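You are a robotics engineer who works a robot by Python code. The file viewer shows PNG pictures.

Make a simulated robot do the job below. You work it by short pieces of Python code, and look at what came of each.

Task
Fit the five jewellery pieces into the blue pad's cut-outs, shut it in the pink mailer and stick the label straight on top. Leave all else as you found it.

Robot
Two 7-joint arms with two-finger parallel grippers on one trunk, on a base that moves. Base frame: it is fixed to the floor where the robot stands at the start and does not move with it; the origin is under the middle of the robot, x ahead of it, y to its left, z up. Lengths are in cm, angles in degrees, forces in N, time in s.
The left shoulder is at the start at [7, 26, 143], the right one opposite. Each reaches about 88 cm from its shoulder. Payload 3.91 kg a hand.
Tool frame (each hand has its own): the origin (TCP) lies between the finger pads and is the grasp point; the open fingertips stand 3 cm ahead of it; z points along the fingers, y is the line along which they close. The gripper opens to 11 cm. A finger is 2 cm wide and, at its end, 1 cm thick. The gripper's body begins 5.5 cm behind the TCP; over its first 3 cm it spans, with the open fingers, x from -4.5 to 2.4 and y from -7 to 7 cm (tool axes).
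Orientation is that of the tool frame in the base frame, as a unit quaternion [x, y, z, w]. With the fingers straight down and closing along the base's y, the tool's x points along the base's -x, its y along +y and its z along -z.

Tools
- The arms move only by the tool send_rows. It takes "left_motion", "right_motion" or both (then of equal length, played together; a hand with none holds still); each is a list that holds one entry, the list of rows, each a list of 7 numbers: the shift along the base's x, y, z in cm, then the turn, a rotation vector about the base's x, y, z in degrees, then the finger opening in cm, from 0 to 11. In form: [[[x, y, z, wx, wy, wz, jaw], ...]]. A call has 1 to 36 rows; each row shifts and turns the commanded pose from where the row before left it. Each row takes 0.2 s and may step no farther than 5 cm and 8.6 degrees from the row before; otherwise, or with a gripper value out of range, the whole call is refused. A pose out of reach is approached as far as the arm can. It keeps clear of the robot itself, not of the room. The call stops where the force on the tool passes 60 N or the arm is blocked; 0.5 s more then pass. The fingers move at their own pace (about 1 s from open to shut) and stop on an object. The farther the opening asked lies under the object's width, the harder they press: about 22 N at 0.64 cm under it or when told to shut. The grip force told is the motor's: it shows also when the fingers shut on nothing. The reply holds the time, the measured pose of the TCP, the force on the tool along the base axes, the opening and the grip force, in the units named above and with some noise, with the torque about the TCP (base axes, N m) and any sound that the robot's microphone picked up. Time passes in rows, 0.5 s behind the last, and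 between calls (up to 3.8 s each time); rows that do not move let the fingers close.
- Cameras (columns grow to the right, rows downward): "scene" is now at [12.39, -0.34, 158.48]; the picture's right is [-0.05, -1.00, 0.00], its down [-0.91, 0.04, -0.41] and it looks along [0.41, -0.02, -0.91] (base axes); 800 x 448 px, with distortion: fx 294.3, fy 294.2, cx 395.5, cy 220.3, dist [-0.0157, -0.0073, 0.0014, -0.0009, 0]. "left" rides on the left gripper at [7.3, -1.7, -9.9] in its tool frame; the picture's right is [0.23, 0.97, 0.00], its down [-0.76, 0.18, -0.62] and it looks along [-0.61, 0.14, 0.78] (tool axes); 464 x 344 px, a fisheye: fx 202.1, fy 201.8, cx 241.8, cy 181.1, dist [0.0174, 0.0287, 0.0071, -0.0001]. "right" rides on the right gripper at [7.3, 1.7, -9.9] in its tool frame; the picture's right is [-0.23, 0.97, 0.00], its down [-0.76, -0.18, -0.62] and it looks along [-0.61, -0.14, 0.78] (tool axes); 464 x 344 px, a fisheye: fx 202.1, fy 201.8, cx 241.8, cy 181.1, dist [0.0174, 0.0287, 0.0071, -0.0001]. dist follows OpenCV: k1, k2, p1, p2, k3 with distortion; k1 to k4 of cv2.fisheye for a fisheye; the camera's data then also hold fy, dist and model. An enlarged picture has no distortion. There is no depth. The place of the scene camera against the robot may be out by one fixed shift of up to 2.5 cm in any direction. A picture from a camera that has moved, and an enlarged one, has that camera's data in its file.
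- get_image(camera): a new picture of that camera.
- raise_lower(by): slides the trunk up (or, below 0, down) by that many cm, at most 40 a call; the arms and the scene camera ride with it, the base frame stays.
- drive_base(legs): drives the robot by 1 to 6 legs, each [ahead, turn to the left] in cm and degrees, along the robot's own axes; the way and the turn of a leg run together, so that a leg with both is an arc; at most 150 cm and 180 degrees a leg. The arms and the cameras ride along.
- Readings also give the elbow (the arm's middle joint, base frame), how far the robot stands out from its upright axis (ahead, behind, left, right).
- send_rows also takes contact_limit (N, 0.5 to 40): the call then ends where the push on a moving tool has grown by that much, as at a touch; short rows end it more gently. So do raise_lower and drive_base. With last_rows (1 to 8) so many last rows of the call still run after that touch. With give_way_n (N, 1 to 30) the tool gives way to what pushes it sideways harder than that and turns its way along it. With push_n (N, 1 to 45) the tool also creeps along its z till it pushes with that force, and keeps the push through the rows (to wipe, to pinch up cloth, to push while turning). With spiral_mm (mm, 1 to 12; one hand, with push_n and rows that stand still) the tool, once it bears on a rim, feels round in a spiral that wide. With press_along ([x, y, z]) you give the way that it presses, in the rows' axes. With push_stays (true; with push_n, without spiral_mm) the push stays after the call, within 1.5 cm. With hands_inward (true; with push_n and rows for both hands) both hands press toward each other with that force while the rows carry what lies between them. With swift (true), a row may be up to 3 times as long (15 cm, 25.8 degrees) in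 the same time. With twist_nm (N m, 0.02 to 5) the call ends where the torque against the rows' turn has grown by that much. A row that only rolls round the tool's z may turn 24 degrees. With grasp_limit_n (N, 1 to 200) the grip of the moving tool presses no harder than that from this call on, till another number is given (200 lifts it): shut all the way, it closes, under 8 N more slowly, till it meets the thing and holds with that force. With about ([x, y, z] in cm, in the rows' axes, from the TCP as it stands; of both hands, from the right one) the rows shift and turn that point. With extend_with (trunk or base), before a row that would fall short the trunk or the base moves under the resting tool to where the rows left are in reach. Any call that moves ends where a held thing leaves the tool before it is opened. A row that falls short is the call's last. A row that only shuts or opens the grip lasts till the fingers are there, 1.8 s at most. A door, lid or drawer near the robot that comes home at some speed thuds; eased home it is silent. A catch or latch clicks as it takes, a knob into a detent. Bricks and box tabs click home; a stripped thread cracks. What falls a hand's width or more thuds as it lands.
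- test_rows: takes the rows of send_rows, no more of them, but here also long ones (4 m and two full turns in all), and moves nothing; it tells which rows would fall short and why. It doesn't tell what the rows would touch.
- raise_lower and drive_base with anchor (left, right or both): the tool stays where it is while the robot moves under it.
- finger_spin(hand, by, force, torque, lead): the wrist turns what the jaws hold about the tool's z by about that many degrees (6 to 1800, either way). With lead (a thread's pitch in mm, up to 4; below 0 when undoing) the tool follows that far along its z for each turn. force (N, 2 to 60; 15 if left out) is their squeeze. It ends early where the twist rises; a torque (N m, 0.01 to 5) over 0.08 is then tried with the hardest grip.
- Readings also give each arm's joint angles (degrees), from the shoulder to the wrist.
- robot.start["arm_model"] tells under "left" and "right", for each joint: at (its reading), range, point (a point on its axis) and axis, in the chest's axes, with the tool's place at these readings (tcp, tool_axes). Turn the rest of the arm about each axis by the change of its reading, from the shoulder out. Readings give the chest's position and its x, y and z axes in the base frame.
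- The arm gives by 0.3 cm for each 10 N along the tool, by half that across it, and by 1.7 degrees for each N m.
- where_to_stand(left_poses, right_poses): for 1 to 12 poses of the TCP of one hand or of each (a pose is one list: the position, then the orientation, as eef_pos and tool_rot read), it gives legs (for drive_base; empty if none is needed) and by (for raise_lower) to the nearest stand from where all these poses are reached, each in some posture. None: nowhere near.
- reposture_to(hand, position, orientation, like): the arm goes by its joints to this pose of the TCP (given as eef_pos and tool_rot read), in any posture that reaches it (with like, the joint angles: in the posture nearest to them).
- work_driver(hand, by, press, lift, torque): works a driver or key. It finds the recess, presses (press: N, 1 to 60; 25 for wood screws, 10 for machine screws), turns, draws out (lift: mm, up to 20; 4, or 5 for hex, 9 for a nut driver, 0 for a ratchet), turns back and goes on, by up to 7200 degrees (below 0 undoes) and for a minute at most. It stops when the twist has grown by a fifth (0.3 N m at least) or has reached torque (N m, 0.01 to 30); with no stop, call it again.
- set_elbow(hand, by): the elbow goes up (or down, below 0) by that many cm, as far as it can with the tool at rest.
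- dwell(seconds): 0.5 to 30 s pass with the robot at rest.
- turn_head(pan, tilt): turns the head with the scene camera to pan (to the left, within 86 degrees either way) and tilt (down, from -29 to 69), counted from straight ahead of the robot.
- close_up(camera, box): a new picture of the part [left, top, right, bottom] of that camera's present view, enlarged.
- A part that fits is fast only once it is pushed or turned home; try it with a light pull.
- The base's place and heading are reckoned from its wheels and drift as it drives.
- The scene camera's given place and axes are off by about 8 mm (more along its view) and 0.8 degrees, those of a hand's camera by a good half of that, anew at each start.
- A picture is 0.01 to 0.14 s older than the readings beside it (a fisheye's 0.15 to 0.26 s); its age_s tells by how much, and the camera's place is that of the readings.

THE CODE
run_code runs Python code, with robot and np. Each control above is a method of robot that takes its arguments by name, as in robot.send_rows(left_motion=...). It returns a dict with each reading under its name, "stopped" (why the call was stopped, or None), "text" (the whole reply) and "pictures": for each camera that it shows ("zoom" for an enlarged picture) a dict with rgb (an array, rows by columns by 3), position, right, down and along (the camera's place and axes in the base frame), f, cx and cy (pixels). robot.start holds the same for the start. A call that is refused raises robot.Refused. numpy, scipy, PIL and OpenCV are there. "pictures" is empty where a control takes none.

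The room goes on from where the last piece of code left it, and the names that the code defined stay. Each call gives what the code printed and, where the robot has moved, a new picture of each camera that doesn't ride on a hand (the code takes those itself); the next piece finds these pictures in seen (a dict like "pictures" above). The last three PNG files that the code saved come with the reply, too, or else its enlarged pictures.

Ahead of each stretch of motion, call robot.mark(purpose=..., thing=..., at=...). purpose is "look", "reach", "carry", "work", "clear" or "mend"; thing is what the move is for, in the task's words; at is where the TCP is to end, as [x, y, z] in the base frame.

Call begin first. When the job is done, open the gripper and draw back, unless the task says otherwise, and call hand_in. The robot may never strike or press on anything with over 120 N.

Request:
begin()

```text
The code runs in /workdir/runs/start0.
time: 0.0
left_eef_pos: [57.62, 29.52, 94.94]
left_tool_rot: [0.0, 1.0, 0.001, 0.0]
left_wrist_force: [-0.7, -0.4, 0.5]
left_torque: [0.0, -0.01, 0.01]
left_gripper_width: 10.97
left_finger_force: 0.1
left_joint angles: [26.7, 1.9, 2.6, 75.2, 2.4, -101.9, -5.5]
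left_elbow: [26.65, 27.36, 110.64]
right_eef_pos: [44.95, -8.74, 94.49]
right_tool_rot: [0.0, 1.0, 0.0, 0.0]
right_wrist_force: [0.4, 0.6, -0.2]
right_torque: [0.02, -0.01, 0.08]
right_gripper_width: 11.0
right_finger_force: 0.1
right_joint angles: [11.6, -5.0, -24.7, 95.5, 1.2, -108.1, 24.0]
right_elbow: [17.34, -21.55, 106.73]
trunk travel left (down, up): [-94.0, 0.0]
robot x, y, heading: [-0.2, -0.1, -0.1]
stands out: [62.1, 28.4, 36.4, 32.3]
chest position: [0.02, 0.05, 143.06]
chest axes: [[1.0, 0.0, -0.0002], [0.0, 1.0, -0.0001], [0.0002, 0.0001, 1.0]]
head pan, tilt: [-2.7, 66.1]
at 0 s; pictures: scene
```

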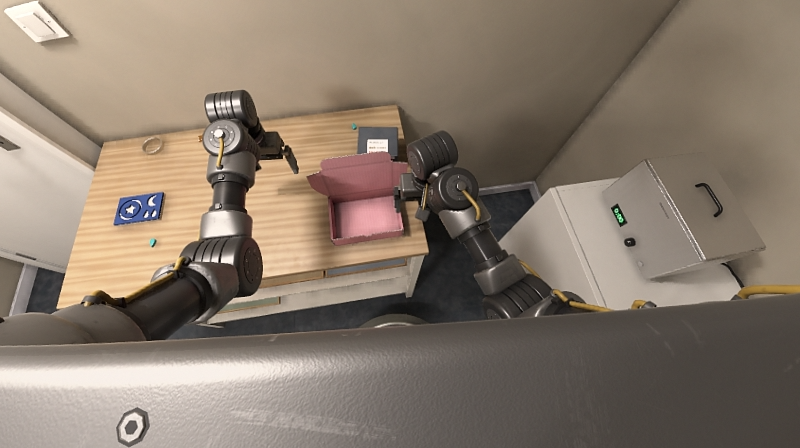

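```python
print(robot.start.keys())
print(robot.start['text'])
p=robot.start['pictures']['scene']
print({k:(v if k!='rgb' else v.shape) for k,v in p.items()})
print(robot.start['arm_model'])
from PIL import Image
def save(p,name):
    Image.fromarray(np.asarray(p['rgb']).astype(np.uint8)).save(name)
z1=robot.close_up(camera='scene',box=[90,120,230,260])
print(z1['text'])
print({k:(v if k!='rgb' else v.shape) for k,v in z1['pictures']['zoom'].items()})
z2=robot.close_up(camera='scene',box=[280,100,440,260])
z3=robot.close_up(camera='scene',box=[50,80,450,340])
```

```text
dict_keys(['stopped', 'text', 'time', 'left_eef_pos', 'left_tool_rot', 'left_wrist_force', 'left_torque', 'left_gripper_width', 'left_finger_force', 'left_joint angles', 'left_elbow', 'right_eef_pos', 'right_tool_rot', 'right_wrist_force', 'right_torque', 'right_gripper_width', 'right_finger_force', 'right_joint angles', 'right_elbow', 'trunk travel left (down, up)', 'robot x, y, heading', 'stands out', 'chest position', 'chest axes', 'head pan, tilt', 'pictures', 'arm_model'])
time: 0.0
left_eef_pos: [57.62, 29.52, 94.94]
left_tool_rot: [0.0, 1.0, 0.001, 0.0]
left_wrist_force: [-0.7, -0.4, 0.5]
left_torque: [0.0, -0.01, 0.01]
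left_gripper_width: 10.97
left_finger_force: 0.1
left_joint angles: [26.7, 1.9, 2.6, 75.2, 2.4, -101.9, -5.5]
left_elbow: [26.65, 27.36, 110.64]
right_eef_pos: [44.95, -8.74, 94.49]
right_tool_rot: [0.0, 1.0, 0.0, 0.0]
right_wrist_force: [0.4, 0.6, -0.2]
right_torque: [0.02, -0.01, 0.08]
right_gripper_width: 11.0
right_finger_force: 0.1
right_joint angles: [11.6, -5.0, -24.7, 95.5, 1.2, -108.1, 24.0]
right_elbow: [17.34, -21.55, 106.73]
trunk travel left (down, up): [-94.0, 0.0]
robot x, y, heading: [-0.2, -0.1, -0.1]
stands out: [62.1, 28.4, 36.4, 32.3]
chest position: [0.02, 0.05, 143.06]
chest axes: [[1.0, 0.0, -0.0002], [0.0, 1.0, -0.0001], [0.0002, 0.0001, 1.0]]
head pan, tilt: [-2.7, 66.1]
{'position': array([ 12.39,  -0.34, 158.48]), 'right': array([-4.700e-02, -9.989e-01,  1.000e-04]), 'down': array([-0.9131,  0.0429, -0.4055]), 'along': array([ 0.405 , -0.0191, -0.9141]), 'f': 294.3, 'cx': 395.5, 'cy': 220.3, 'fy': 294.2, 'dist': array([-0.0157, -0.0073,  0.0014, -0.0009,  0.    ]), 'model': 'radial', 'age_s': 0.043, 'rgb': (448, 800, 3)}
{'left': {'at': [26.67, 1.87, 2.62, 75.15, 2.4, -101.88, -5.54], 'range': [[-66.0, 170.0], [-23.0, 147.0], [-147.0, 147.0], [2.0, 144.0], [-84.0, 84.0], [-115.0, 115.0], [-172.0, 172.0]], 'point': [[6.98, 18.77, 0.01], [6.98, 26.01, 0.01], [12.07, 26.38, -10.13], [26.72, 27.39, -32.39], [50.04, 28.67, -30.65], [57.59, 29.4, -29.05], [57.59, 29.4, -34.55]], 'axis': [[0.0, -1.0, -0.0001], [0.8936, 0.0, 0.4489], [-0.4487, -0.0327, 0.8931], [0.0556, -0.9984, -0.0087], [-0.2051, -0.0199, 0.9785], [0.0964, -0.9953, -0.0001], [-0.0003, -0.0001, 1.0]], 'slides': [False, False, False, False, False, False, False], 'tcp': [57.59, 29.4, -48.05], 'tool_axes': [[-1.0, 0.0, -0.0003], [0.0, 1.0, 0.0001], [0.0003, 0.0001, -1.0]]}, 'right': {'at':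 [11.6, -4.99, -24.65, 95.52, 1.16, -108.13, 24.02], 'range': [[-66.0, 170.0], [-23.0, 147.0], [-147.0, 147.0], [2.0, 144.0], [-84.0, 84.0], [-115.0, 115.0], [-172.0, 172.0]], 'point': [[6.98, -18.79, 0.01], [6.98, -26.02, 0.01], [9.25, -25.04, -11.07], [17.3, -21.44, -36.24], [38.13, -11.64, -31.96], [44.86, -8.64, -29.55], [44.86, -8.64, -35.05]], 'axis': [[0.0, -1.0, -0.0001], [-0.9795, 0.0, -0.2012], [0.2004, 0.0871, -0.9758], [0.4245, -0.9054, 0.0064], [0.2844, 0.1267, -0.9503], [0.407, -0.9134, 0.0001], [0.0002, 0.0, -1.0]], 'slides': [False, False, False, False, False, False, False], 'tcp': [44.87, -8.64, -48.55], 'tool_axes': [[-1.0, 0.0001, -0.0002], [0.0001, 1.0, 0.0], [0.0002, 0.0, -1.0]]}}
3.11 times; it has an f, cx and cy of its own
{'position': array([ 12.39,  -0.34, 158.48]), 'right': array([-4.700e-02, -9.989e-01,  1.000e-04]), 'down': array([-0.9131,  0.0429, -0.4055]), 'along': array([ 0.405 , -0.0191, -0.9141]), 'f': 913.9, 'cx': 1146.9, 'cy': 322.9, 'age_s': 0.043, 'rgb': (448, 800, 3)}
at 0 s; pictures: 002_zoom.png, 003_zoom.png, 004_zoom.png
```

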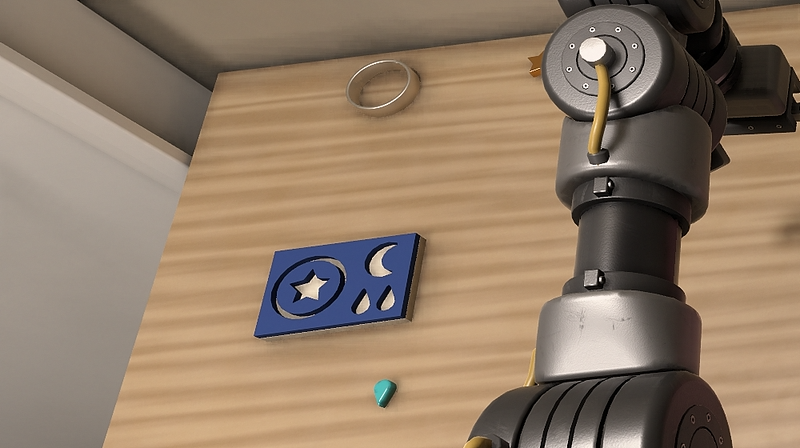

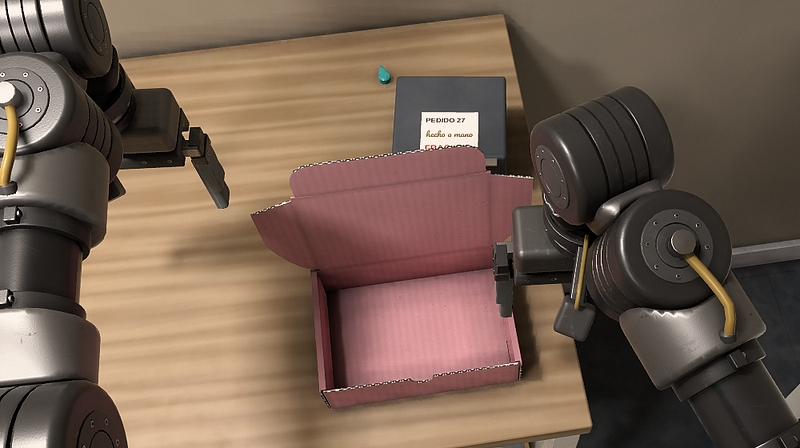

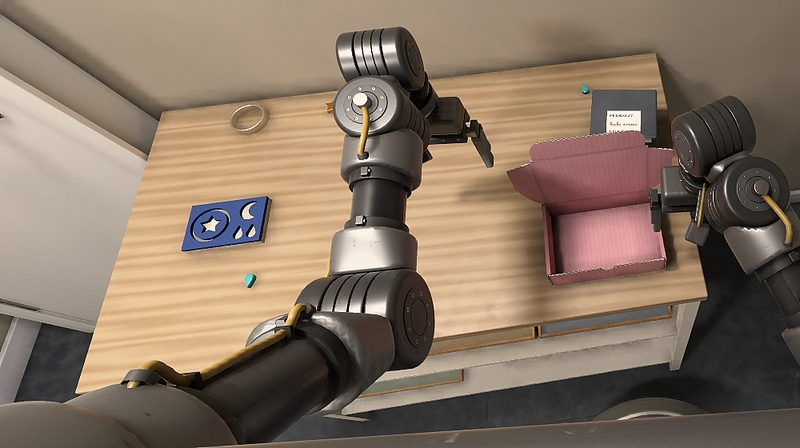

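```python
L0=robot.get_image(camera='left'); R0=robot.get_image(camera='right')
print(L0['text'])
for r,c in ((L0,'left'),(R0,'right')):
    p=r['pictures'][c]
    print({k:(v if k!='rgb' else v.shape) for k,v in p.items()})
    Image.fromarray(p['rgb']).resize((928,688),Image.LANCZOS).save(c+'0.png')
```

```text
taken
{'position': array([ 50.46,  27.76, 104.79]), 'right': array([-2.279e-01,  9.737e-01, -5.000e-04]), 'down': array([0.7611, 0.1784, 0.6236]), 'along': array([ 0.6073,  0.1416, -0.7818]), 'f': 202.1, 'cx': 241.8, 'cy': 181.1, 'fy': 201.8, 'dist': array([ 0.0174,  0.0287,  0.0071, -0.0001]), 'model': 'fisheye', 'age_s': 0.18, 'rgb': (344, 464, 3)}
{'position': array([ 37.69,  -7.06, 104.21]), 'right': array([ 2.257e-01,  9.742e-01, -3.000e-04]), 'down': array([ 0.7625, -0.1765,  0.6225]), 'along': array([ 0.6063, -0.1407, -0.7827]), 'f': 202.1, 'cx': 241.8, 'cy': 181.1, 'fy': 201.8, 'dist': array([ 0.0174,  0.0287,  0.0071, -0.0001]), 'model': 'fisheye', 'age_s': 0.241, 'rgb': (344, 464, 3)}
at 0 s; pictures: left0.png, right0.png
```

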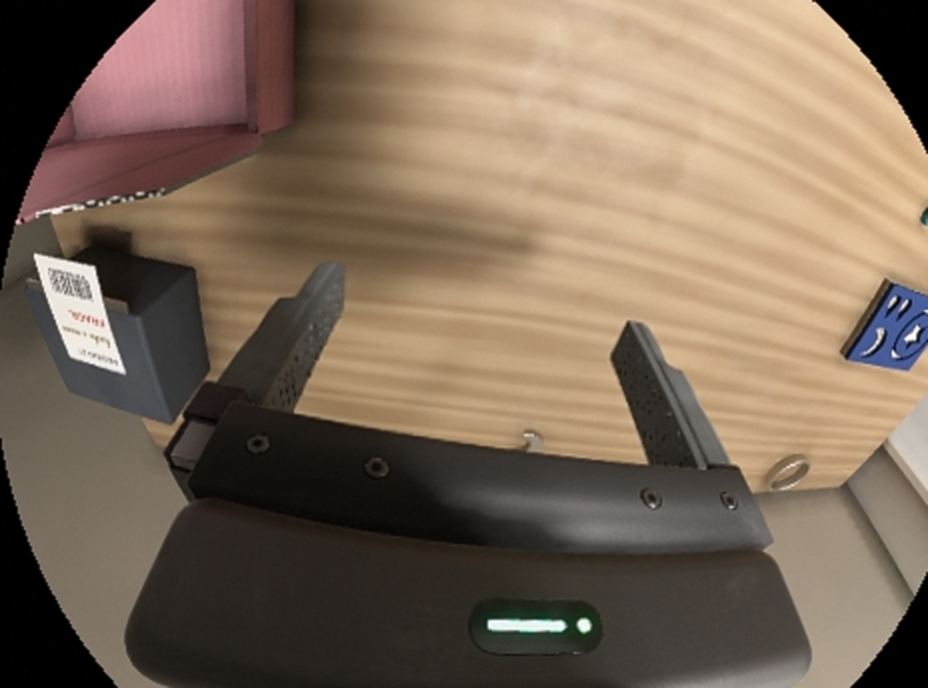

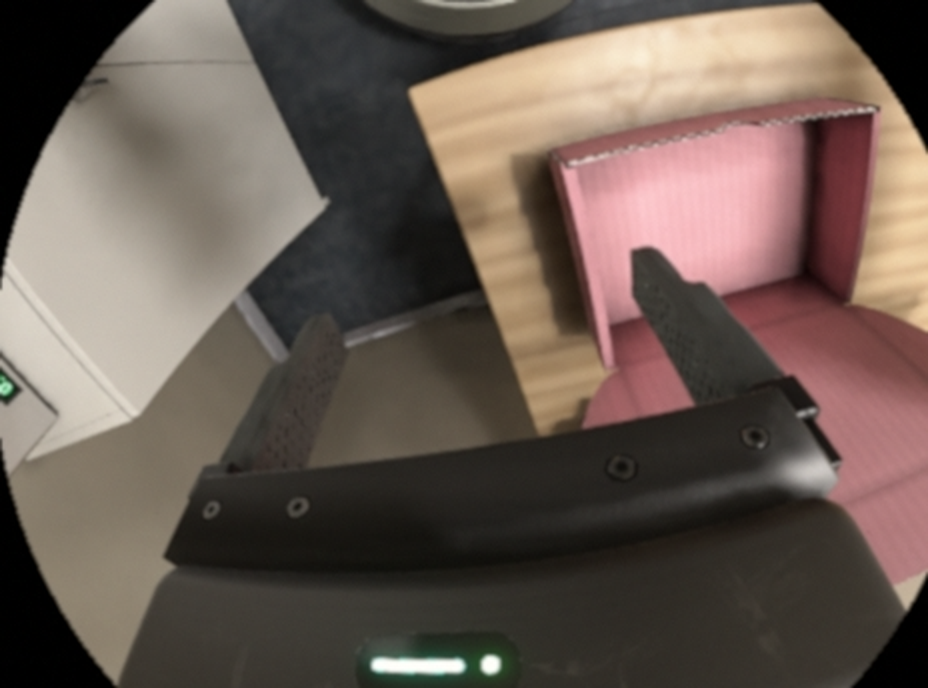

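```python
import cv2
from scipy.spatial.transform import Rotation as Rot
from PIL import ImageDraw
def K(p): return np.array([[p['f'],0,p['cx']],[0,p.get('fy',p['f']),p['cy']],[0,0,1.]])
def Rm(p): return np.array([p['right'],p['down'],p['along']],float)
def rays(p,uv):
    uv=np.asarray(uv,float).reshape(-1,1,2)
    m=p.get('model')
    if m=='fisheye': n=cv2.fisheye.undistortPoints(uv,K(p),np.asarray(p['dist'],float))
    elif m=='radial': n=cv2.undistortPoints(uv,K(p),np.asarray(p['dist'],float))
    else: n=cv2.undistortPoints(uv,K(p),None)
    n=n.reshape(-1,2); d=np.c_[n,np.ones(len(n))]@Rm(p)
    return d/np.linalg.norm(d,axis=1)[:,None]
def onz(p,uv,z):
    d=rays(p,uv); o=np.asarray(p['position'],float)
    return o+d*((z-o[2])/d[:,2])[:,None]
def proj(p,X):
    X=np.asarray(X,float).reshape(-1,3); c=(X-p['position'])@Rm(p).T
    m=p.get('model')
    if m=='fisheye': uv,_=cv2.fisheye.projectPoints(c.reshape(-1,1,3),np.zeros(3),np.zeros(3),K(p),np.asarray(p['dist'],float))
    elif m=='radial': uv,_=cv2.projectPoints(c,np.zeros(3),np.zeros(3),K(p),np.asarray(p['dist'],float))
    else: uv,_=cv2.projectPoints(c,np.zeros(3),np.zeros(3),K(p),None)
    return uv.reshape(-1,2)
def tri(*obs):
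    A=np.zeros((3,3));b=np.zeros(3);L=[]
    for p,uv in obs:
        d=rays(p,uv)[0];o=np.asarray(p['position'],float);M=np.eye(3)-np.outer(d,d);A+=M;b+=M@o;L.append((M,o))
    X=np.linalg.solve(A,b)
    return X,[float(np.linalg.norm(M@(X-o))) for M,o in L]
def zoom(cam,box,name=None):
    p=robot.close_up(camera=cam,box=[int(v) for v in box])['pictures']['zoom']
    if name: save(p,name)
    return p
np.set_printoptions(precision=2,suppress=True)
S0=robot.start['pictures']['scene'];PL0=L0['pictures']['left'];PR0=R0['pictures']['right']
zs_pad=zoom('scene',[95,185,185,255],'a.png')
zs_box=zoom('scene',[300,150,430,250],'b.png')
zs_lab=zoom('scene',[330,105,420,175],'c.png')
```

```text
at 0 s; pictures: a.png, b.png, c.png
```

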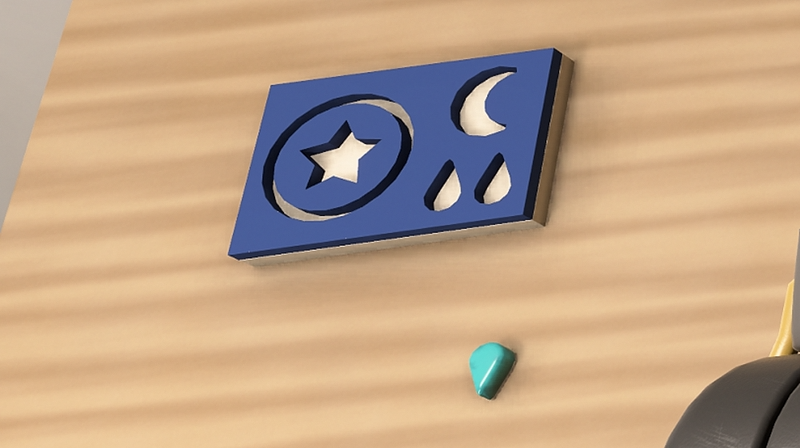

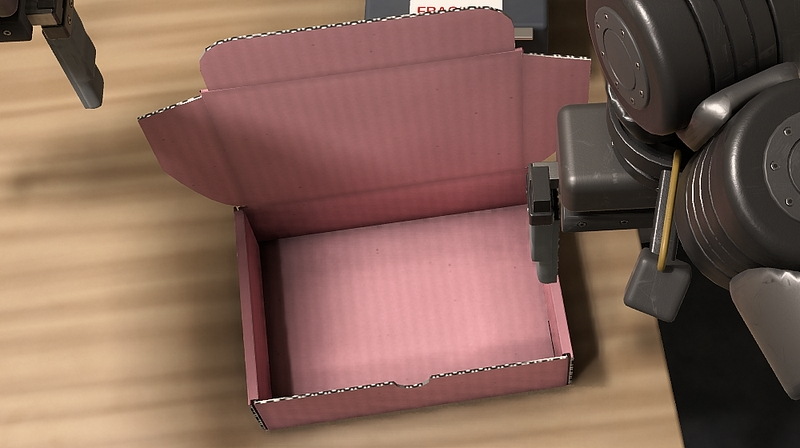

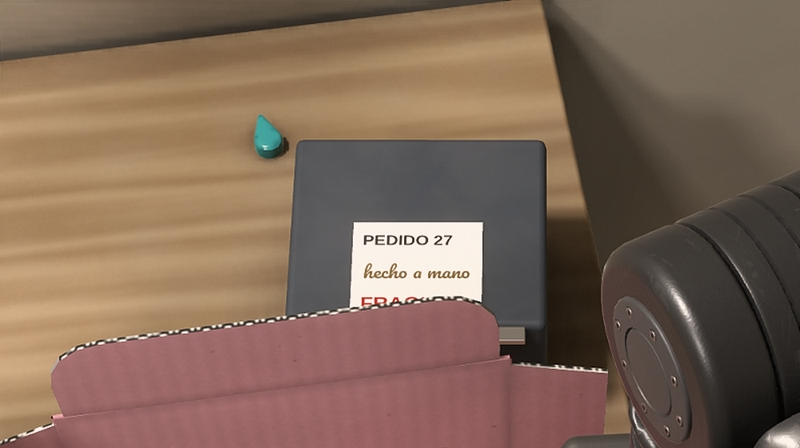

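```python
zl_box=zoom('left',[0,0,180,140],'a.png')
zl_lab=zoom('left',[0,100,130,230],'b.png')
zr_box=zoom('right',[250,20,464,220],'c.png')
for p in (zl_box,zl_lab,zr_box): print({k:(v if k!='rgb' else v.shape) for k,v in p.items()})
```

```text
{'position': array([ 50.46,  27.76, 104.79]), 'right': array([-0.23,  0.97, -0.  ]), 'down': array([0.76, 0.18, 0.62]), 'along': array([ 0.61,  0.14, -0.78]), 'f': 240.2, 'cx': 514.9, 'cy': 514.9, 'age_s': 0.18, 'rgb': (464, 464, 3)}
{'position': array([ 50.46,  27.76, 104.79]), 'right': array([-0.23,  0.97, -0.  ]), 'down': array([0.76, 0.18, 0.62]), 'along': array([ 0.61,  0.14, -0.78]), 'f': 108.2, 'cx': 231.8, 'cy': 231.8, 'age_s': 0.18, 'rgb': (464, 464, 3)}
{'position': array([ 37.69,  -7.06, 104.21]), 'right': array([ 0.23,  0.97, -0.  ]), 'down': array([ 0.76, -0.18,  0.62]), 'along': array([ 0.61, -0.14, -0.78]), 'f': 189.8, 'cx': 56.8, 'cy': 406.8, 'age_s': 0.241, 'rgb': (464, 464, 3)}
at 0 s; pictures: a.png, b.png, c.png
```

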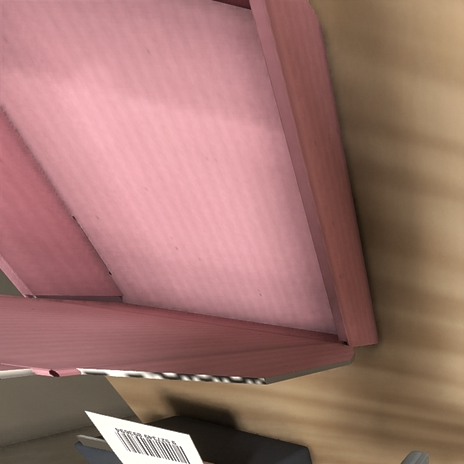

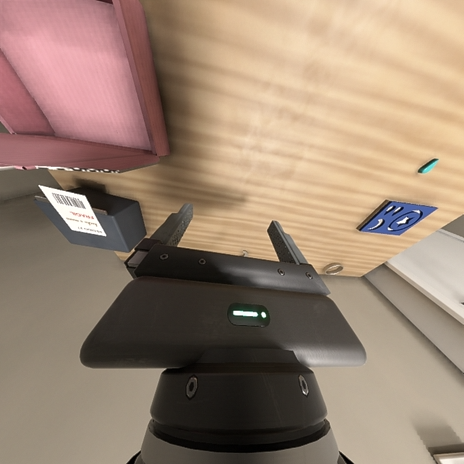

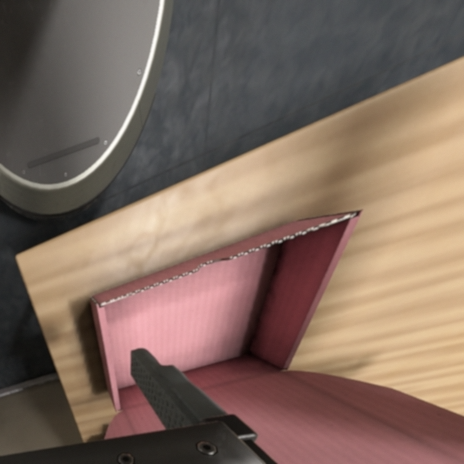

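```python
print('table corner',tri((S0,(429,253)),(PR0,(205,45))), tri((S0,(429,253)),(zr_box,(16,256))))
print('FR top',tri((zs_box,(570,355)),(zr_box,(96,302))))
print('FL top',tri((zs_box,(251,403)),(zr_box,(360,211))))
print('BL top',tri((zs_box,(236,207)),(zr_box,(287,369)),(zl_box,(350,345))))
print('BL floor in',tri((zs_box,(260,243)),(zr_box,(248,354))))
print('pad corner',tri((zs_pad,(528,215)),(PL0,(890/2,280/2))), tri((zs_pad,(555,48)),(PL0,(848/2,358/2))))
print('label TL',tri((zs_lab,(354,222)),(PL0,(126/2,374/2))),'TR',tri((zs_lab,(483,223)),(PL0,(70/2,355/2))))
print('disp',tri((zs_lab,(298,141)),(PL0,(170/2,420/2))))
```

```text
table corner (array([ 36.79, -10.92,  80.03]), [0.1035333560542929, 0.1035333560542916]) (array([ 36.77, -10.92,  80.09]), [0.10674728366733108, 0.10674728366732755])
FR top (array([41.95, -4.05, 84.94]), [0.40837359161495623, 0.4083735916149614])
FL top (array([40.3 , 15.5 , 84.13]), [0.07528932782508972, 0.07528932782508621])
BL top (array([54.02, 16.91, 84.08]), [0.19949847508950164, 0.13363089404545647, 0.30377451346633944])
BL floor in (array([54.04, 16.51, 78.86]), [0.11104170808527941, 0.11104170808527655])
pad corner (array([51.97, 69.52, 78.11]), [0.1334986254718404, 0.13349862547182653]) (array([61.05, 70.37, 78.79]), [0.09861707546198184, 0.09861707546196413])
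label TL (array([71.04,  5.3 , 87.36]), [0.09371915341436697, 0.09371915341438009]) TR (array([70.71, -0.82, 87.26]), [0.049393367882299644, 0.049393367882282824])
disp (array([75.78,  7.89, 87.29]), [0.17394557170710956, 0.17394557170707906])
at 0 s; pictures: none, as the robot has not moved
```

```python
def ortho(p,z,x0,x1,y0,y1,s,name=None,grid=5):
    # image: up=+x, left=+y
    W=int((y1-y0)*s);H=int((x1-x0)*s)
    ys=y1-(np.arange(W)+.5)/s; xs=x1-(np.arange(H)+.5)/s
    Y,X=np.meshgrid(ys,xs)
    P=np.c_[X.ravel(),Y.ravel(),np.full(X.size,z)]
    uv=proj(p,P).astype(np.float32).reshape(H,W,2)
    behind=((P-p['position'])@np.asarray(p['along'])<0.1).reshape(H,W)
    uv[behind]=-10
    im=cv2.remap(np.asarray(p['rgb']),uv[...,0],uv[...,1],cv2.INTER_CUBIC)
    if name:
        I=Image.fromarray(im);D=ImageDraw.Draw(I,'RGBA')
        if grid:
            for x in np.arange(np.ceil(x0/grid)*grid,x1,grid):
                D.line([(0,(x1-x)*s),(W,(x1-x)*s)],fill=(0,255,0,70));D.text((2,(x1-x)*s),f'{x:g}',fill=(255,255,0,255))
            for y in np.arange(np.ceil(y0/grid)*grid,y1,grid):
                D.line([((y1-y)*s,0),((y1-y)*s,H)],fill=(0,255,0,70));D.text(((y1-y)*s+2,2),f'{y:g}',fill=(255,255,0,255))
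        I.save(name)
    return im
zs_all=zoom('scene',[50,80,450,340])
ortho(zs_all,78.5,20,95,-20,100,9,'a.png')
zs_ring=zoom('scene',[130,115,215,165],'b.png')
zl_moon=zoom('left',[230,185,300,245],'c.png')
```

```text
at 0 s; pictures: a.png, b.png, c.png
```

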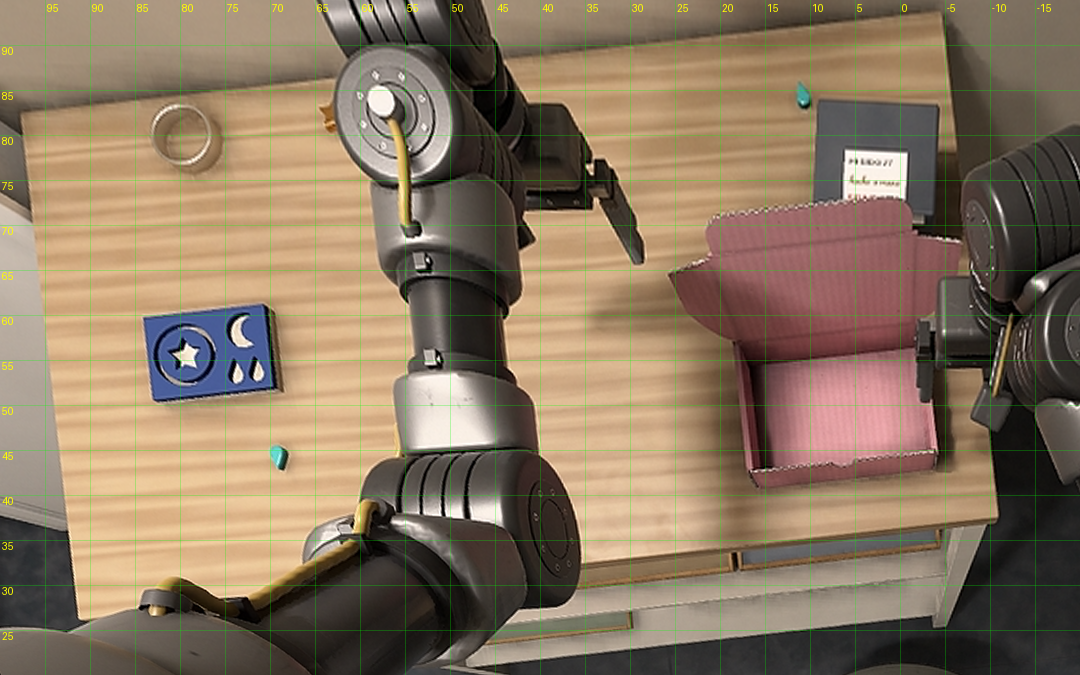

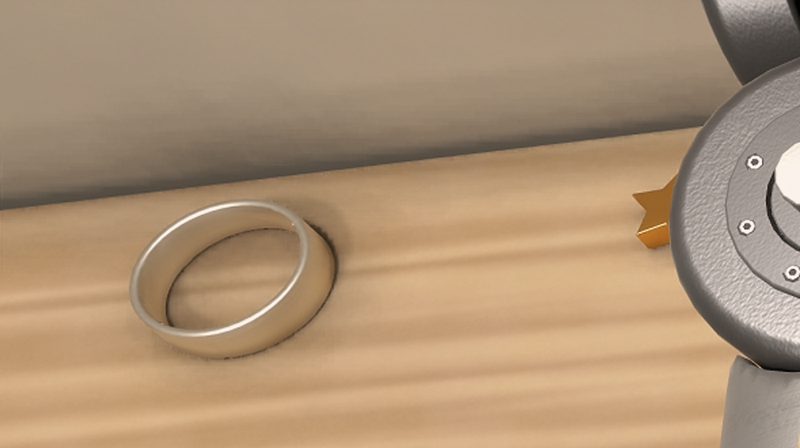

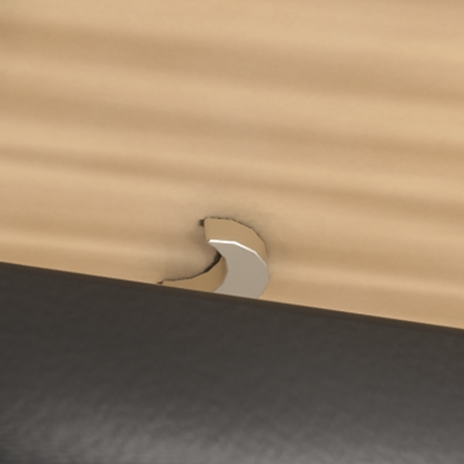

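```python
print('moon',onz(zl_moon,(245,270),80))
z=zoom('scene',[180,230,460,340],'a.png'); zs_under=z
z=zoom('scene',[0,60,160,330],'b.png'); zs_left=z
z=zoom('right',[100,0,330,120],'c.png'); zr_base=z
```

```text
moon [[78.4  39.47 80.  ]]
at 0 s; pictures: a.png, b.png, c.png
```

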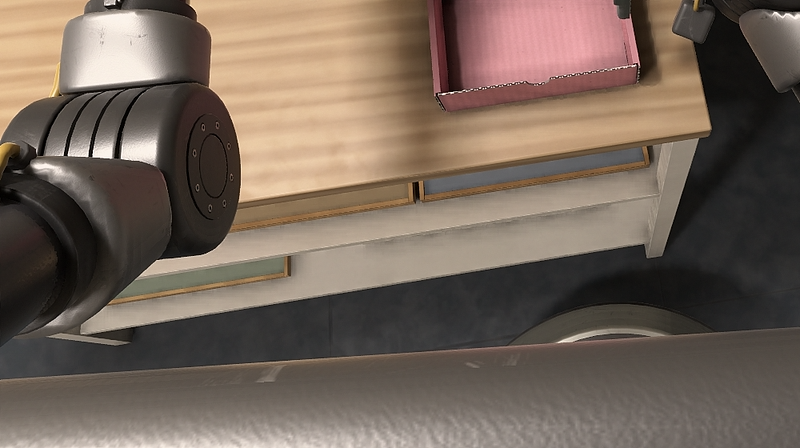

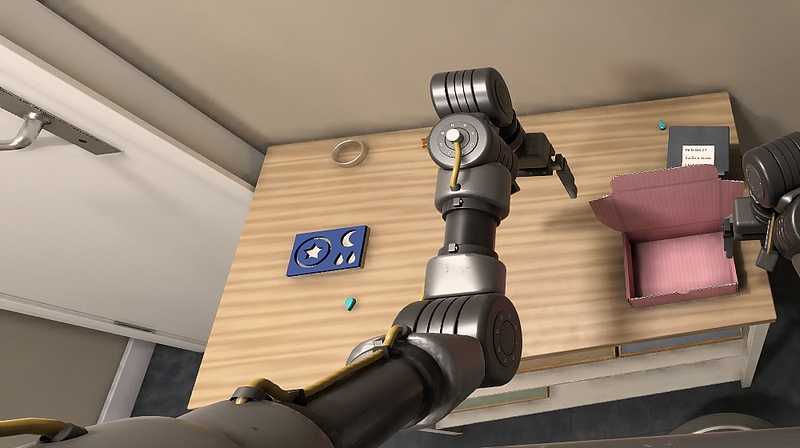

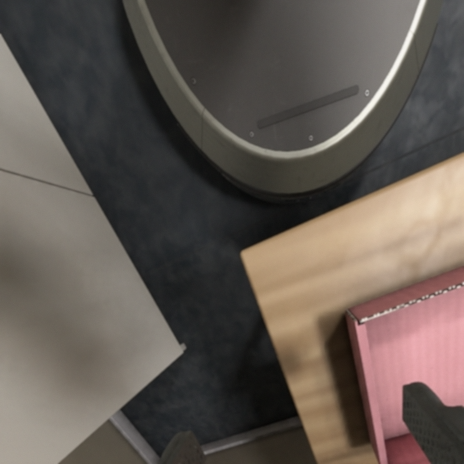

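```python
print('leg foot',onz(zs_under,[(646,257),(662,256),(128,344)],0))
print('table edge',onz(zs_under,[(711,132),(245,205)],78.5))
print('table corners',onz(zs_left,[(268,146),(728,92),(776,319),(187,408)],78.5))
print('left floor',onz(zs_left,[(157,345),(128,420)],0))
for h in (95,100,105): print('handle',onz(zs_left,[(30,120),(20,143),(0,146)],h))
print('cab',tri((S0,(553,187)),(PR0,(326/2,201/2))),tri((S0,(622,177)),(PR0,(136/2,416/2))))
print('cab edge',onz(S0,[(603,303)],77))
zl2=zoom('left',[0,40,150,150],'a.png')
zr2=zoom('right',[330,120,464,300],'b.png')
for p in (zl2,zr2): print(p['f'],p['cx'],p['cy'])
```

```text
leg foot [[ 37.94  -7.01   0.  ]
 [ 37.98 -10.     0.  ]
 [ 27.05  86.62   0.  ]]
table edge [[ 37.23 -10.96  78.5 ]
 [ 32.02  34.67  78.5 ]]
table corners [[ 82.43  97.74  78.5 ]
 [ 93.48  -4.75  78.5 ]
 [ 37.34 -10.89  78.5 ]
 [ 26.25  91.21  78.5 ]]
left floor [[ 62.56 201.33   0.  ]
 [ 36.82 199.14   0.  ]]
handle [[ 75.96 122.65  95.  ]
 [ 70.7  121.4   95.  ]
 [ 70.19 124.52  95.  ]]
handle [[ 70.96 112.96 100.  ]
 [ 66.11 111.81 100.  ]
 [ 65.63 114.69 100.  ]]
handle [[ 65.95 103.28 105.  ]
 [ 61.51 102.22 105.  ]
 [ 61.08 104.85 105.  ]]
cab (array([ 28.96,  -4.81, 133.41]), [11.099906717553335, 11.09990671755333]) (array([ 72.89, -97.28,  55.85]), [0.27568993247589996, 0.2756899324759052])
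cab edge [[ 21.28 -57.39  77.  ]]
234.5 502.8 502.8
176.6 85.1 85.1
at 0 s; pictures: a.png, b.png
```

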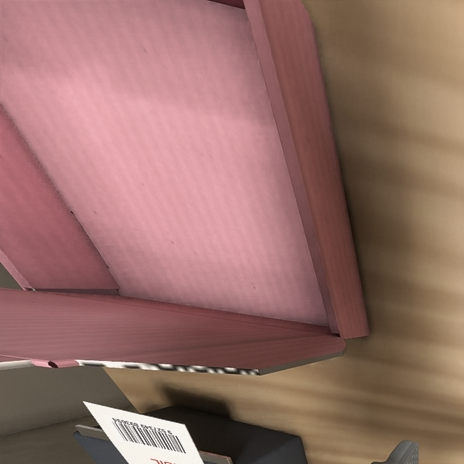

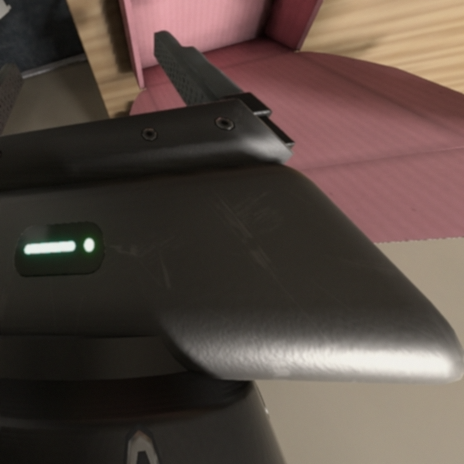

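```python
print('Lflap tip',tri((zs_box,(138,118)),(zl2,(256,372))))
print('Lflap root',tri((zs_box,(201,97)),(zl2,(78,364))))
AM=robot.start['arm_model']
def fk(hand,q,full=False):
    m=AM[hand];R=np.eye(3);t=np.zeros(3);pts=[]
    for i in range(7):
        a=np.array(m['axis'][i]);p=np.array(m['point'][i])
        pts.append(R@p+t)
        Ri=Rot.from_rotvec(a/np.linalg.norm(a)*np.radians(q[i]-m['at'][i])).as_matrix()
        t=R@(p-Ri@p)+t;R=R@Ri
    P=R@np.array(m['tcp'])+t;T=R@np.array(m['tool_axes']).T
    return (P,T,np.array(pts)) if full else (P,T)
for h in ('left','right'):
    print(h,fk(h,[0]*7,True))
def Rdown(yaw,tilt=0,roll=0):
    # yaw about base z; tilt>0: fingers point forward (away from camera side)
    return Rot.from_euler('z',yaw,degrees=True)*Rot.from_euler('y',-tilt,degrees=True)*Rot.from_euler('x',roll,degrees=True)*Rot.from_quat([0,1,0,0])
def pose(p,R): return [float(v) for v in p]+[float(v) for v in R.as_quat()]
r=robot.where_to_stand(left_poses=[pose([79,79,82],Rdown(20)),pose([82,62,82],Rdown(10)),pose([78,39,82],Rdown(0)),pose([55,76,82],Rdown(0)),pose([44,69,82],Rdown(0))])
print(r['text'])
r=robot.where_to_stand(left_poses=[pose([79,79,82],Rdown(20)),pose([82,62,82],Rdown(10)),pose([84,11,82],Rdown(0)),pose([55,76,82],Rdown(0)),pose([44,69,82],Rdown(0))])
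print(r['text'])
```

```text
Lflap tip (array([53.59, 20.05, 95.75]), [0.251037278616296, 0.25103727861628816])
Lflap root (array([54.02, 16.29, 96.99]), [0.2775388013496101, 0.2775388013496324])
left (array([  6.98,  26.01, -87.79]), array([[-1., -0.,  0.],
       [-0.,  1.,  0.],
       [-0.,  0., -1.]]), array([[  6.98,  18.77,   0.01],
       [  6.98,  26.01,   0.01],
       [  6.98,  26.01, -11.34],
       [ 10.08,  26.01, -37.83],
       [  6.98,  26.01, -61.04],
       [  6.98,  26.01, -68.79],
       [  6.98,  26.01, -74.29]]))
right (array([  6.99, -26.01, -87.79]), array([[-1., -0.,  0.],
       [-0.,  1.,  0.],
       [-0.,  0., -1.]]), array([[  6.98, -18.79,   0.01],
       [  6.98, -26.02,   0.01],
       [  6.98, -26.03, -11.34],
       [ 10.08, -26.02, -37.83],
       [  6.99, -26.02, -61.04],
       [  6.99, -26.02, -68.79],
       [  6.98, -26.01, -74.29]]))
legs: [[0.0, -90.0], [-37.5, 0.0], [0.0, 30.0]]
by: -40.0
legs: None
by: None
at 0 s; pictures: scene
```

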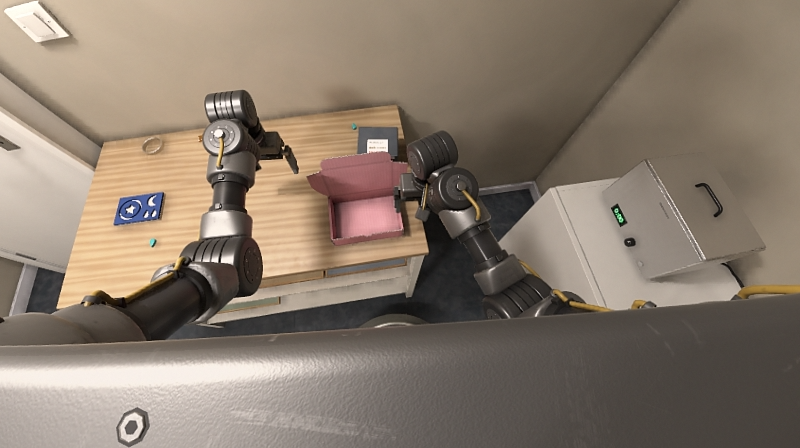

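```python
def height(p,uvb,uvt,zb):
    B=onz(p,uvb,zb)[0]
    hs=np.arange(0,25,0.01);P=B+np.outer(hs,[0,0,1]);e=np.linalg.norm(proj(p,P)-np.array(uvt),axis=1);i=e.argmin()
    return B,hs[i],e[i]
print('pad',height(zs_pad,(575,60),(555,48),78.5),height(zs_pad,(546,225),(524,215),78.5))
print('ring',height(zs_ring,(338,262),(307,244),78.5))
print('base rim',[onz(zs_under,(618,303),h) for h in (5,10,20)])
za=zoom('scene',[108,188,172,230],'a.png');print(za['f'])
zb=zoom('scene',[140,232,166,254],'b.png');print(zb['f'])
zc=zoom('scene',[340,115,370,140],'c.png');print(zc['f'])
```

```text
pad (array([60.37, 69.37, 78.5 ]), np.float64(1.31), np.float64(1.2250359794602066)) (array([51.33, 68.3 , 78.5 ]), np.float64(1.35), np.float64(1.8393811165421778))
ring (array([80.05, 75.22, 78.5 ]), np.float64(1.4000000000000001), np.float64(7.035112361080225))
base rim [array([[29.41, -1.36,  5.  ]]), array([[28.85, -1.33, 10.  ]]), array([[27.74, -1.26, 20.  ]])]
3059.9
3969.2
3969.2
at 0 s; pictures: a.png, b.png, c.png
```

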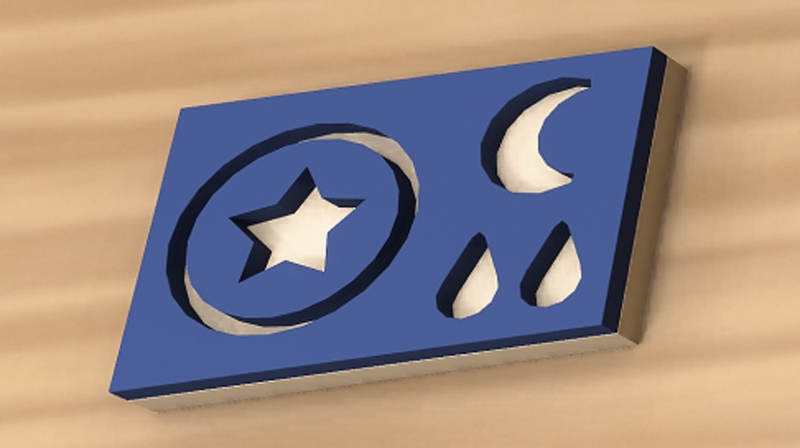

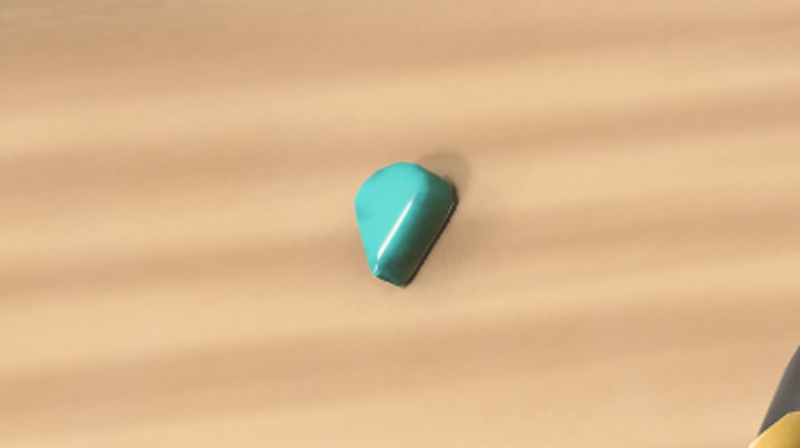

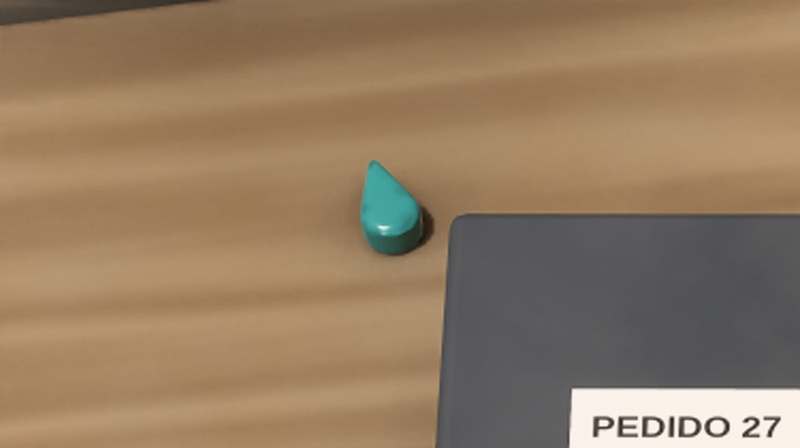

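```python
print('pad',height(za,(688,69),(653,46),78.5),height(za,(638,344),(602,324),78.5),'base',height(za,(688,69),(667,55),78.5),height(za,(638,344),(617,332),78.5))
print('drop',height(zb,(404,286),(377,272),78.5),height(zc,(394,254),(390,232),78.5))
print('ring',height(zs_ring,(225,358),(195,334),78.5))
print('moon',height(zl_moon,(204,219),(210,241),78.5))
print('pad corners',onz(za,[(181,108),(653,46),(602,324),(109,391)],79.9))
ortho(za,79.9,48,62,66,85,50,'a.png',grid=1)
a=ortho(zb,79.4,41,47,65,71,50,'b.png',grid=1)
a=ortho(zc,79.4,80.5,86.5,8,14,50,'c.png',grid=1)
print('disp',onz(zs_lab,[(298,141),(545,141),(547,322),(287,315)],87.3))
```

```text
pad (array([60.29, 69.35, 78.5 ]), np.float64(1.41), np.float64(0.4674587196506551)) (array([51.26, 68.33, 78.5 ]), np.float64(1.3800000000000001), np.float64(0.22134634091282576)) base (array([60.29, 69.35, 78.5 ]), np.float64(0.85), np.float64(0.10258423367834534)) (array([51.26, 68.33, 78.5 ]), np.float64(0.81), np.float64(0.48568056181537694))
drop (array([42.58, 68.34, 78.5 ]), np.float64(0.77), np.float64(2.5925893832319695)) (array([82.7 , 10.49, 78.5 ]), np.float64(0.81), np.float64(0.32981423201866505))
ring (array([75.62, 78.31, 78.5 ]), np.float64(1.48), np.float64(0.20150968047650566))
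moon (array([78.09, 38.22, 78.5 ]), np.float64(0.9), np.float64(3.884960437599485))
pad corners [[58.83 82.51 79.9 ]
 [60.28 69.36 79.9 ]
 [51.26 68.32 79.9 ]
 [49.82 81.48 79.9 ]]
disp [[75.99  7.95 87.3 ]
 [75.43 -4.01 87.3 ]
 [64.79 -3.57 87.3 ]
 [65.75  8.43 87.3 ]]
at 0 s; pictures: a.png, b.png, c.png
```

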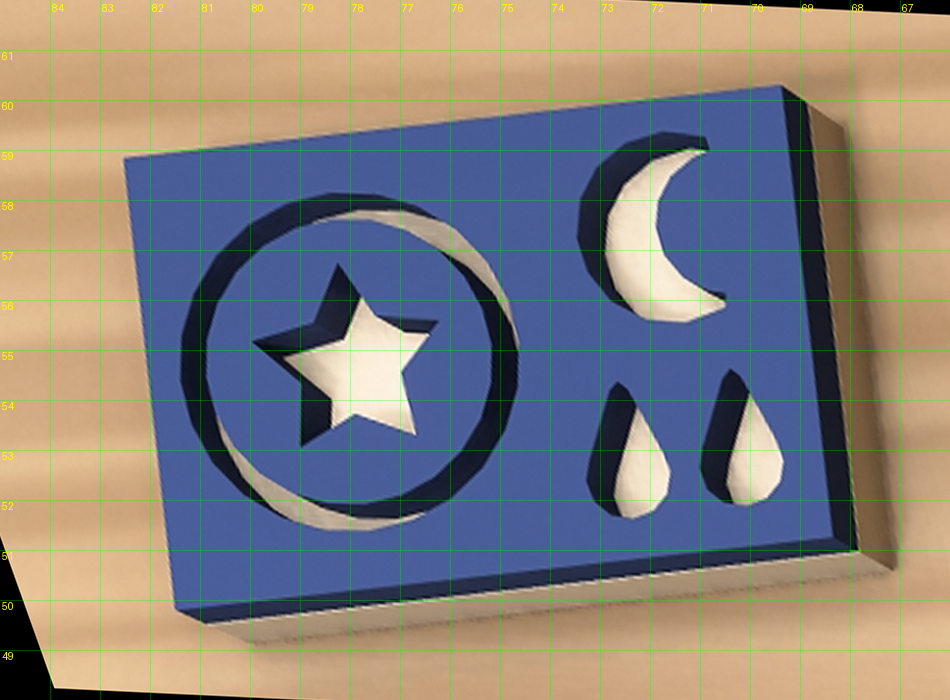

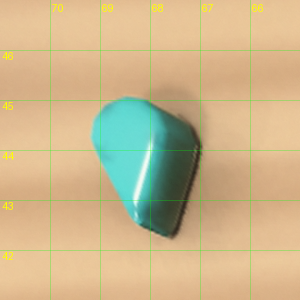

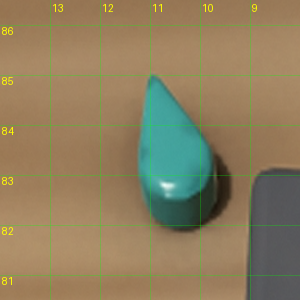

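```python
zg1=zoom('scene',[195,85,310,185],'a.png')
zg2=zoom('scene',[385,125,495,230],'b.png')
zg3=zoom('left',[140,110,200,170],'c.png')
```

```text
at 0 s; pictures: a.png, b.png, c.png
```

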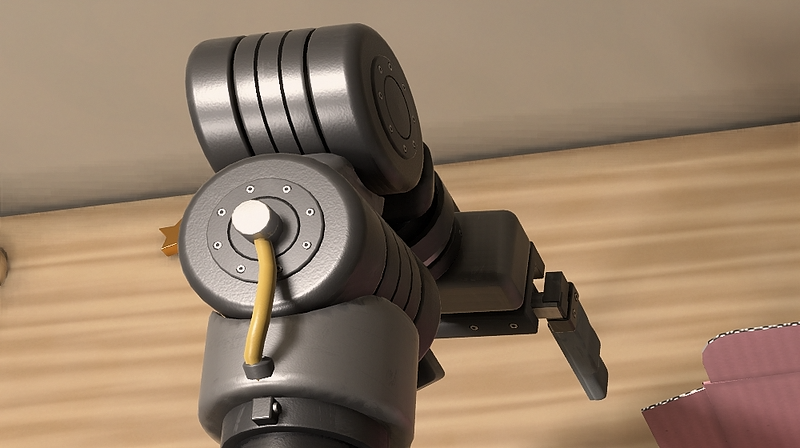

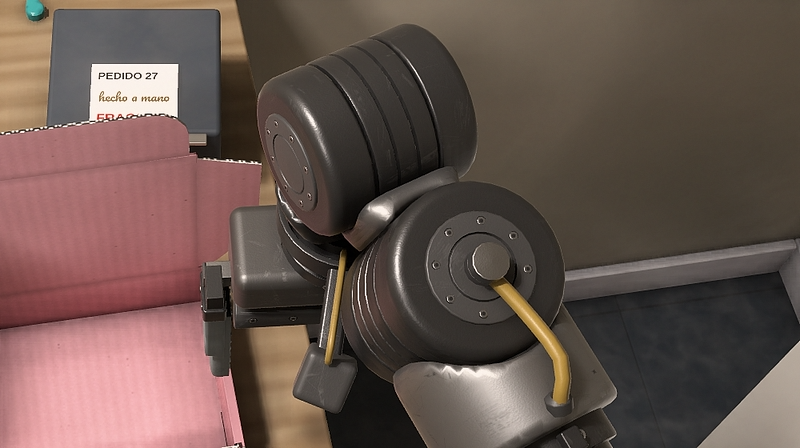

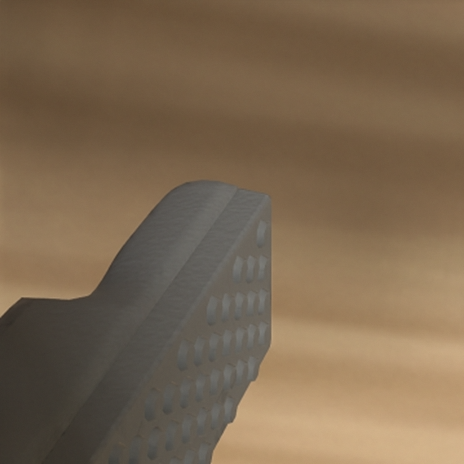

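```python
zg4=zoom('left',[285,145,345,205],'a.png')
st=robot.start
def toolR(r,h): return Rot.from_quat(r[h+'_tool_rot'])
def intool(p,P,R):
    q=dict(p);Ri=R.inv()
    q['position']=Ri.apply(np.array(p['position'])-P)
    for k in ('right','down','along'): q[k]=Ri.apply(np.array(p[k]))
    return q
t3=intool(zg3,np.array(st['left_eef_pos']),toolR(st,'left'))
print(t3['position'],t3['right'],t3['down'],t3['along'])
def onplane(p,uv,P0,n):
    d=rays(p,uv);o=np.asarray(p['position'],float);n=np.asarray(n,float)
    return o+d*(((np.asarray(P0)-o)@n)/(d@n))[:,None]
print(onplane(t3,[(270,195),(271,345)],[0,-5.49,0],[0,1,0]))
r=robot.test_rows(left_motion=[[[-10,10,0,0,0,0,11],[30,0,-10,0,0,0,11]]])
print(r['text']); print(r.keys())
print(L0.keys())
```

```text
[ 7.16 -1.74 -9.85] [0.23 0.97 0.  ] [-0.76  0.18 -0.62] [-0.61  0.14  0.78]
[[-0.06 -5.49  3.88]
 [-2.14 -5.49  3.99]]
left hand would fall short: row 1, 2 (row 1: the arm would meet the robot's body; short by 9.3 cm and 0.0 degrees; no clear posture reaches the last pose from here; it does with the base 10.0 cm ahead and 0.0 to the left and the trunk moved by -30.0; with extend_with the robot looks for a place from which the rows are in reach)
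dict_keys(['stopped', 'text', 'left hand would fall short', 'pictures'])
dict_keys(['stopped', 'text', 'taken', 'pictures'])
at 0 s; pictures: scene, a.png
```

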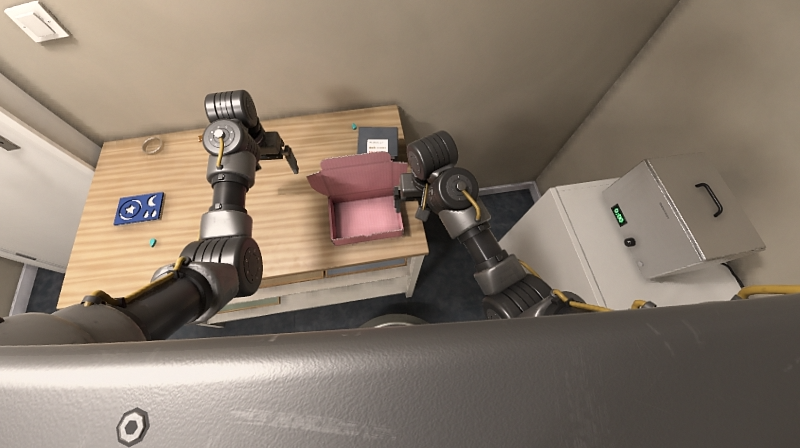

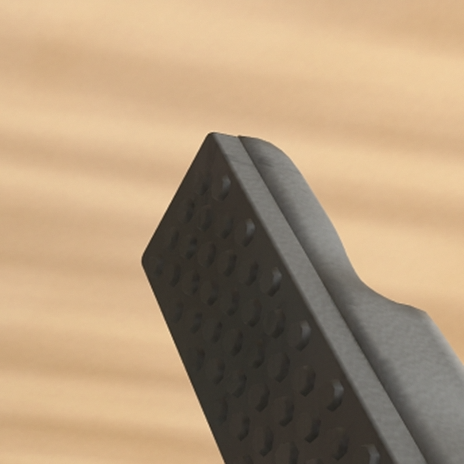

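```python
t4=intool(zg4,np.array(st['left_eef_pos']),toolR(st,'left'))
print(onplane(t4,[(211,133),(141,260)],[0,5.49,0],[0,1,0]))
print(onplane(t4,[(211,133),(141,260)],[0,0,3],[0,0,1]),onplane(t3,[(270,195),(271,345)],[0,0,3],[0,0,1]))
for d in ([-10,0,0],[-5,0,0],[0,10,0],[0,20,0],[-10,20,0],[0,0,8],[-10,0,-8],[-10,10,-8],[0,30,-10]):
    print(d,robot.test_rows(left_motion=[[d+[0,0,0,11]]])['text'])
for d in ([-10,0,0],[-5,0,0],[0,0,8],[0,-20,0],[-10,-30,0]):
    print('R',d,robot.test_rows(right_motion=[[d+[0,0,0,11]]])['text'])
```

```text
[[ 0.59  5.49  2.82]
 [-1.24  5.49  2.82]]
[[ 0.5   5.59  3.  ]
 [-1.36  5.59  3.  ]] [[ 0.4  -5.25  3.  ]
 [-1.48 -5.22  3.  ]]
[-10, 0, 0] left hand would fall short: row 1 (row 1: the arm would meet the robot's body; short by 5.0 cm and 0.0 degrees; another posture of the arm reaches the last pose; with extend_with the robot looks for a place from which the rows are in reach)
[-5, 0, 0] every row is in reach
[0, 10, 0] every row is in reach
[0, 20, 0] every row is in reach
[-10, 20, 0] left hand would fall short: row 1 (row 1: the arm would meet the robot's body; short by 13.5 cm and 0.0 degrees; another posture of the arm reaches the last pose; with extend_with the robot looks for a place from which the rows are in reach)
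[0, 0, 8] left hand would fall short: row 1 (row 1: the arm would meet the robot's body; short by 4.8 cm and 0.0 degrees; another posture of the arm reaches the last pose; with extend_with the robot looks for a place from which the rows are in reach)
[-10, 0, -8] every row is in reach
[-10, 10, -8] every row is in reach
[0, 30, -10] left hand would fall short: row 1 (row 1: the arm is stretched; short by 5.1 cm and 0.0 degrees; the last pose is in reach with the trunk moved by -20.0 cm; with extend_with the robot looks for a place from which the rows are in reach)
R [-10, 0, 0] every row is in reach
R [-5, 0, 0] every row is in reach
R [0, 0, 8] right hand would fall short: row 1 (row 1: joint 6 at its end (1 is at the shoulder); short by 4.0 cm and 0.0 degrees; another posture of the arm reaches the last pose; with extend_with the robot looks for a place from which the rows are in reach)
R [0, -20, 0] right hand would fall short: row 1 (row 1: the arm would meet the robot's body; short by 10.9 cm and 0.0 degrees; another posture of the arm reaches the last pose; with extend_with the robot looks for a place from which the rows are in reach)
R [-10, -30, 0] right hand would fall short: row 1 (row 1: the arm would meet the robot's body; short by 23.3 cm and 0.0 degrees; another posture of the arm reaches the last pose; with extend_with the robot looks for a place from which the rows are in reach)
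at 0 s; pictures: scene
```

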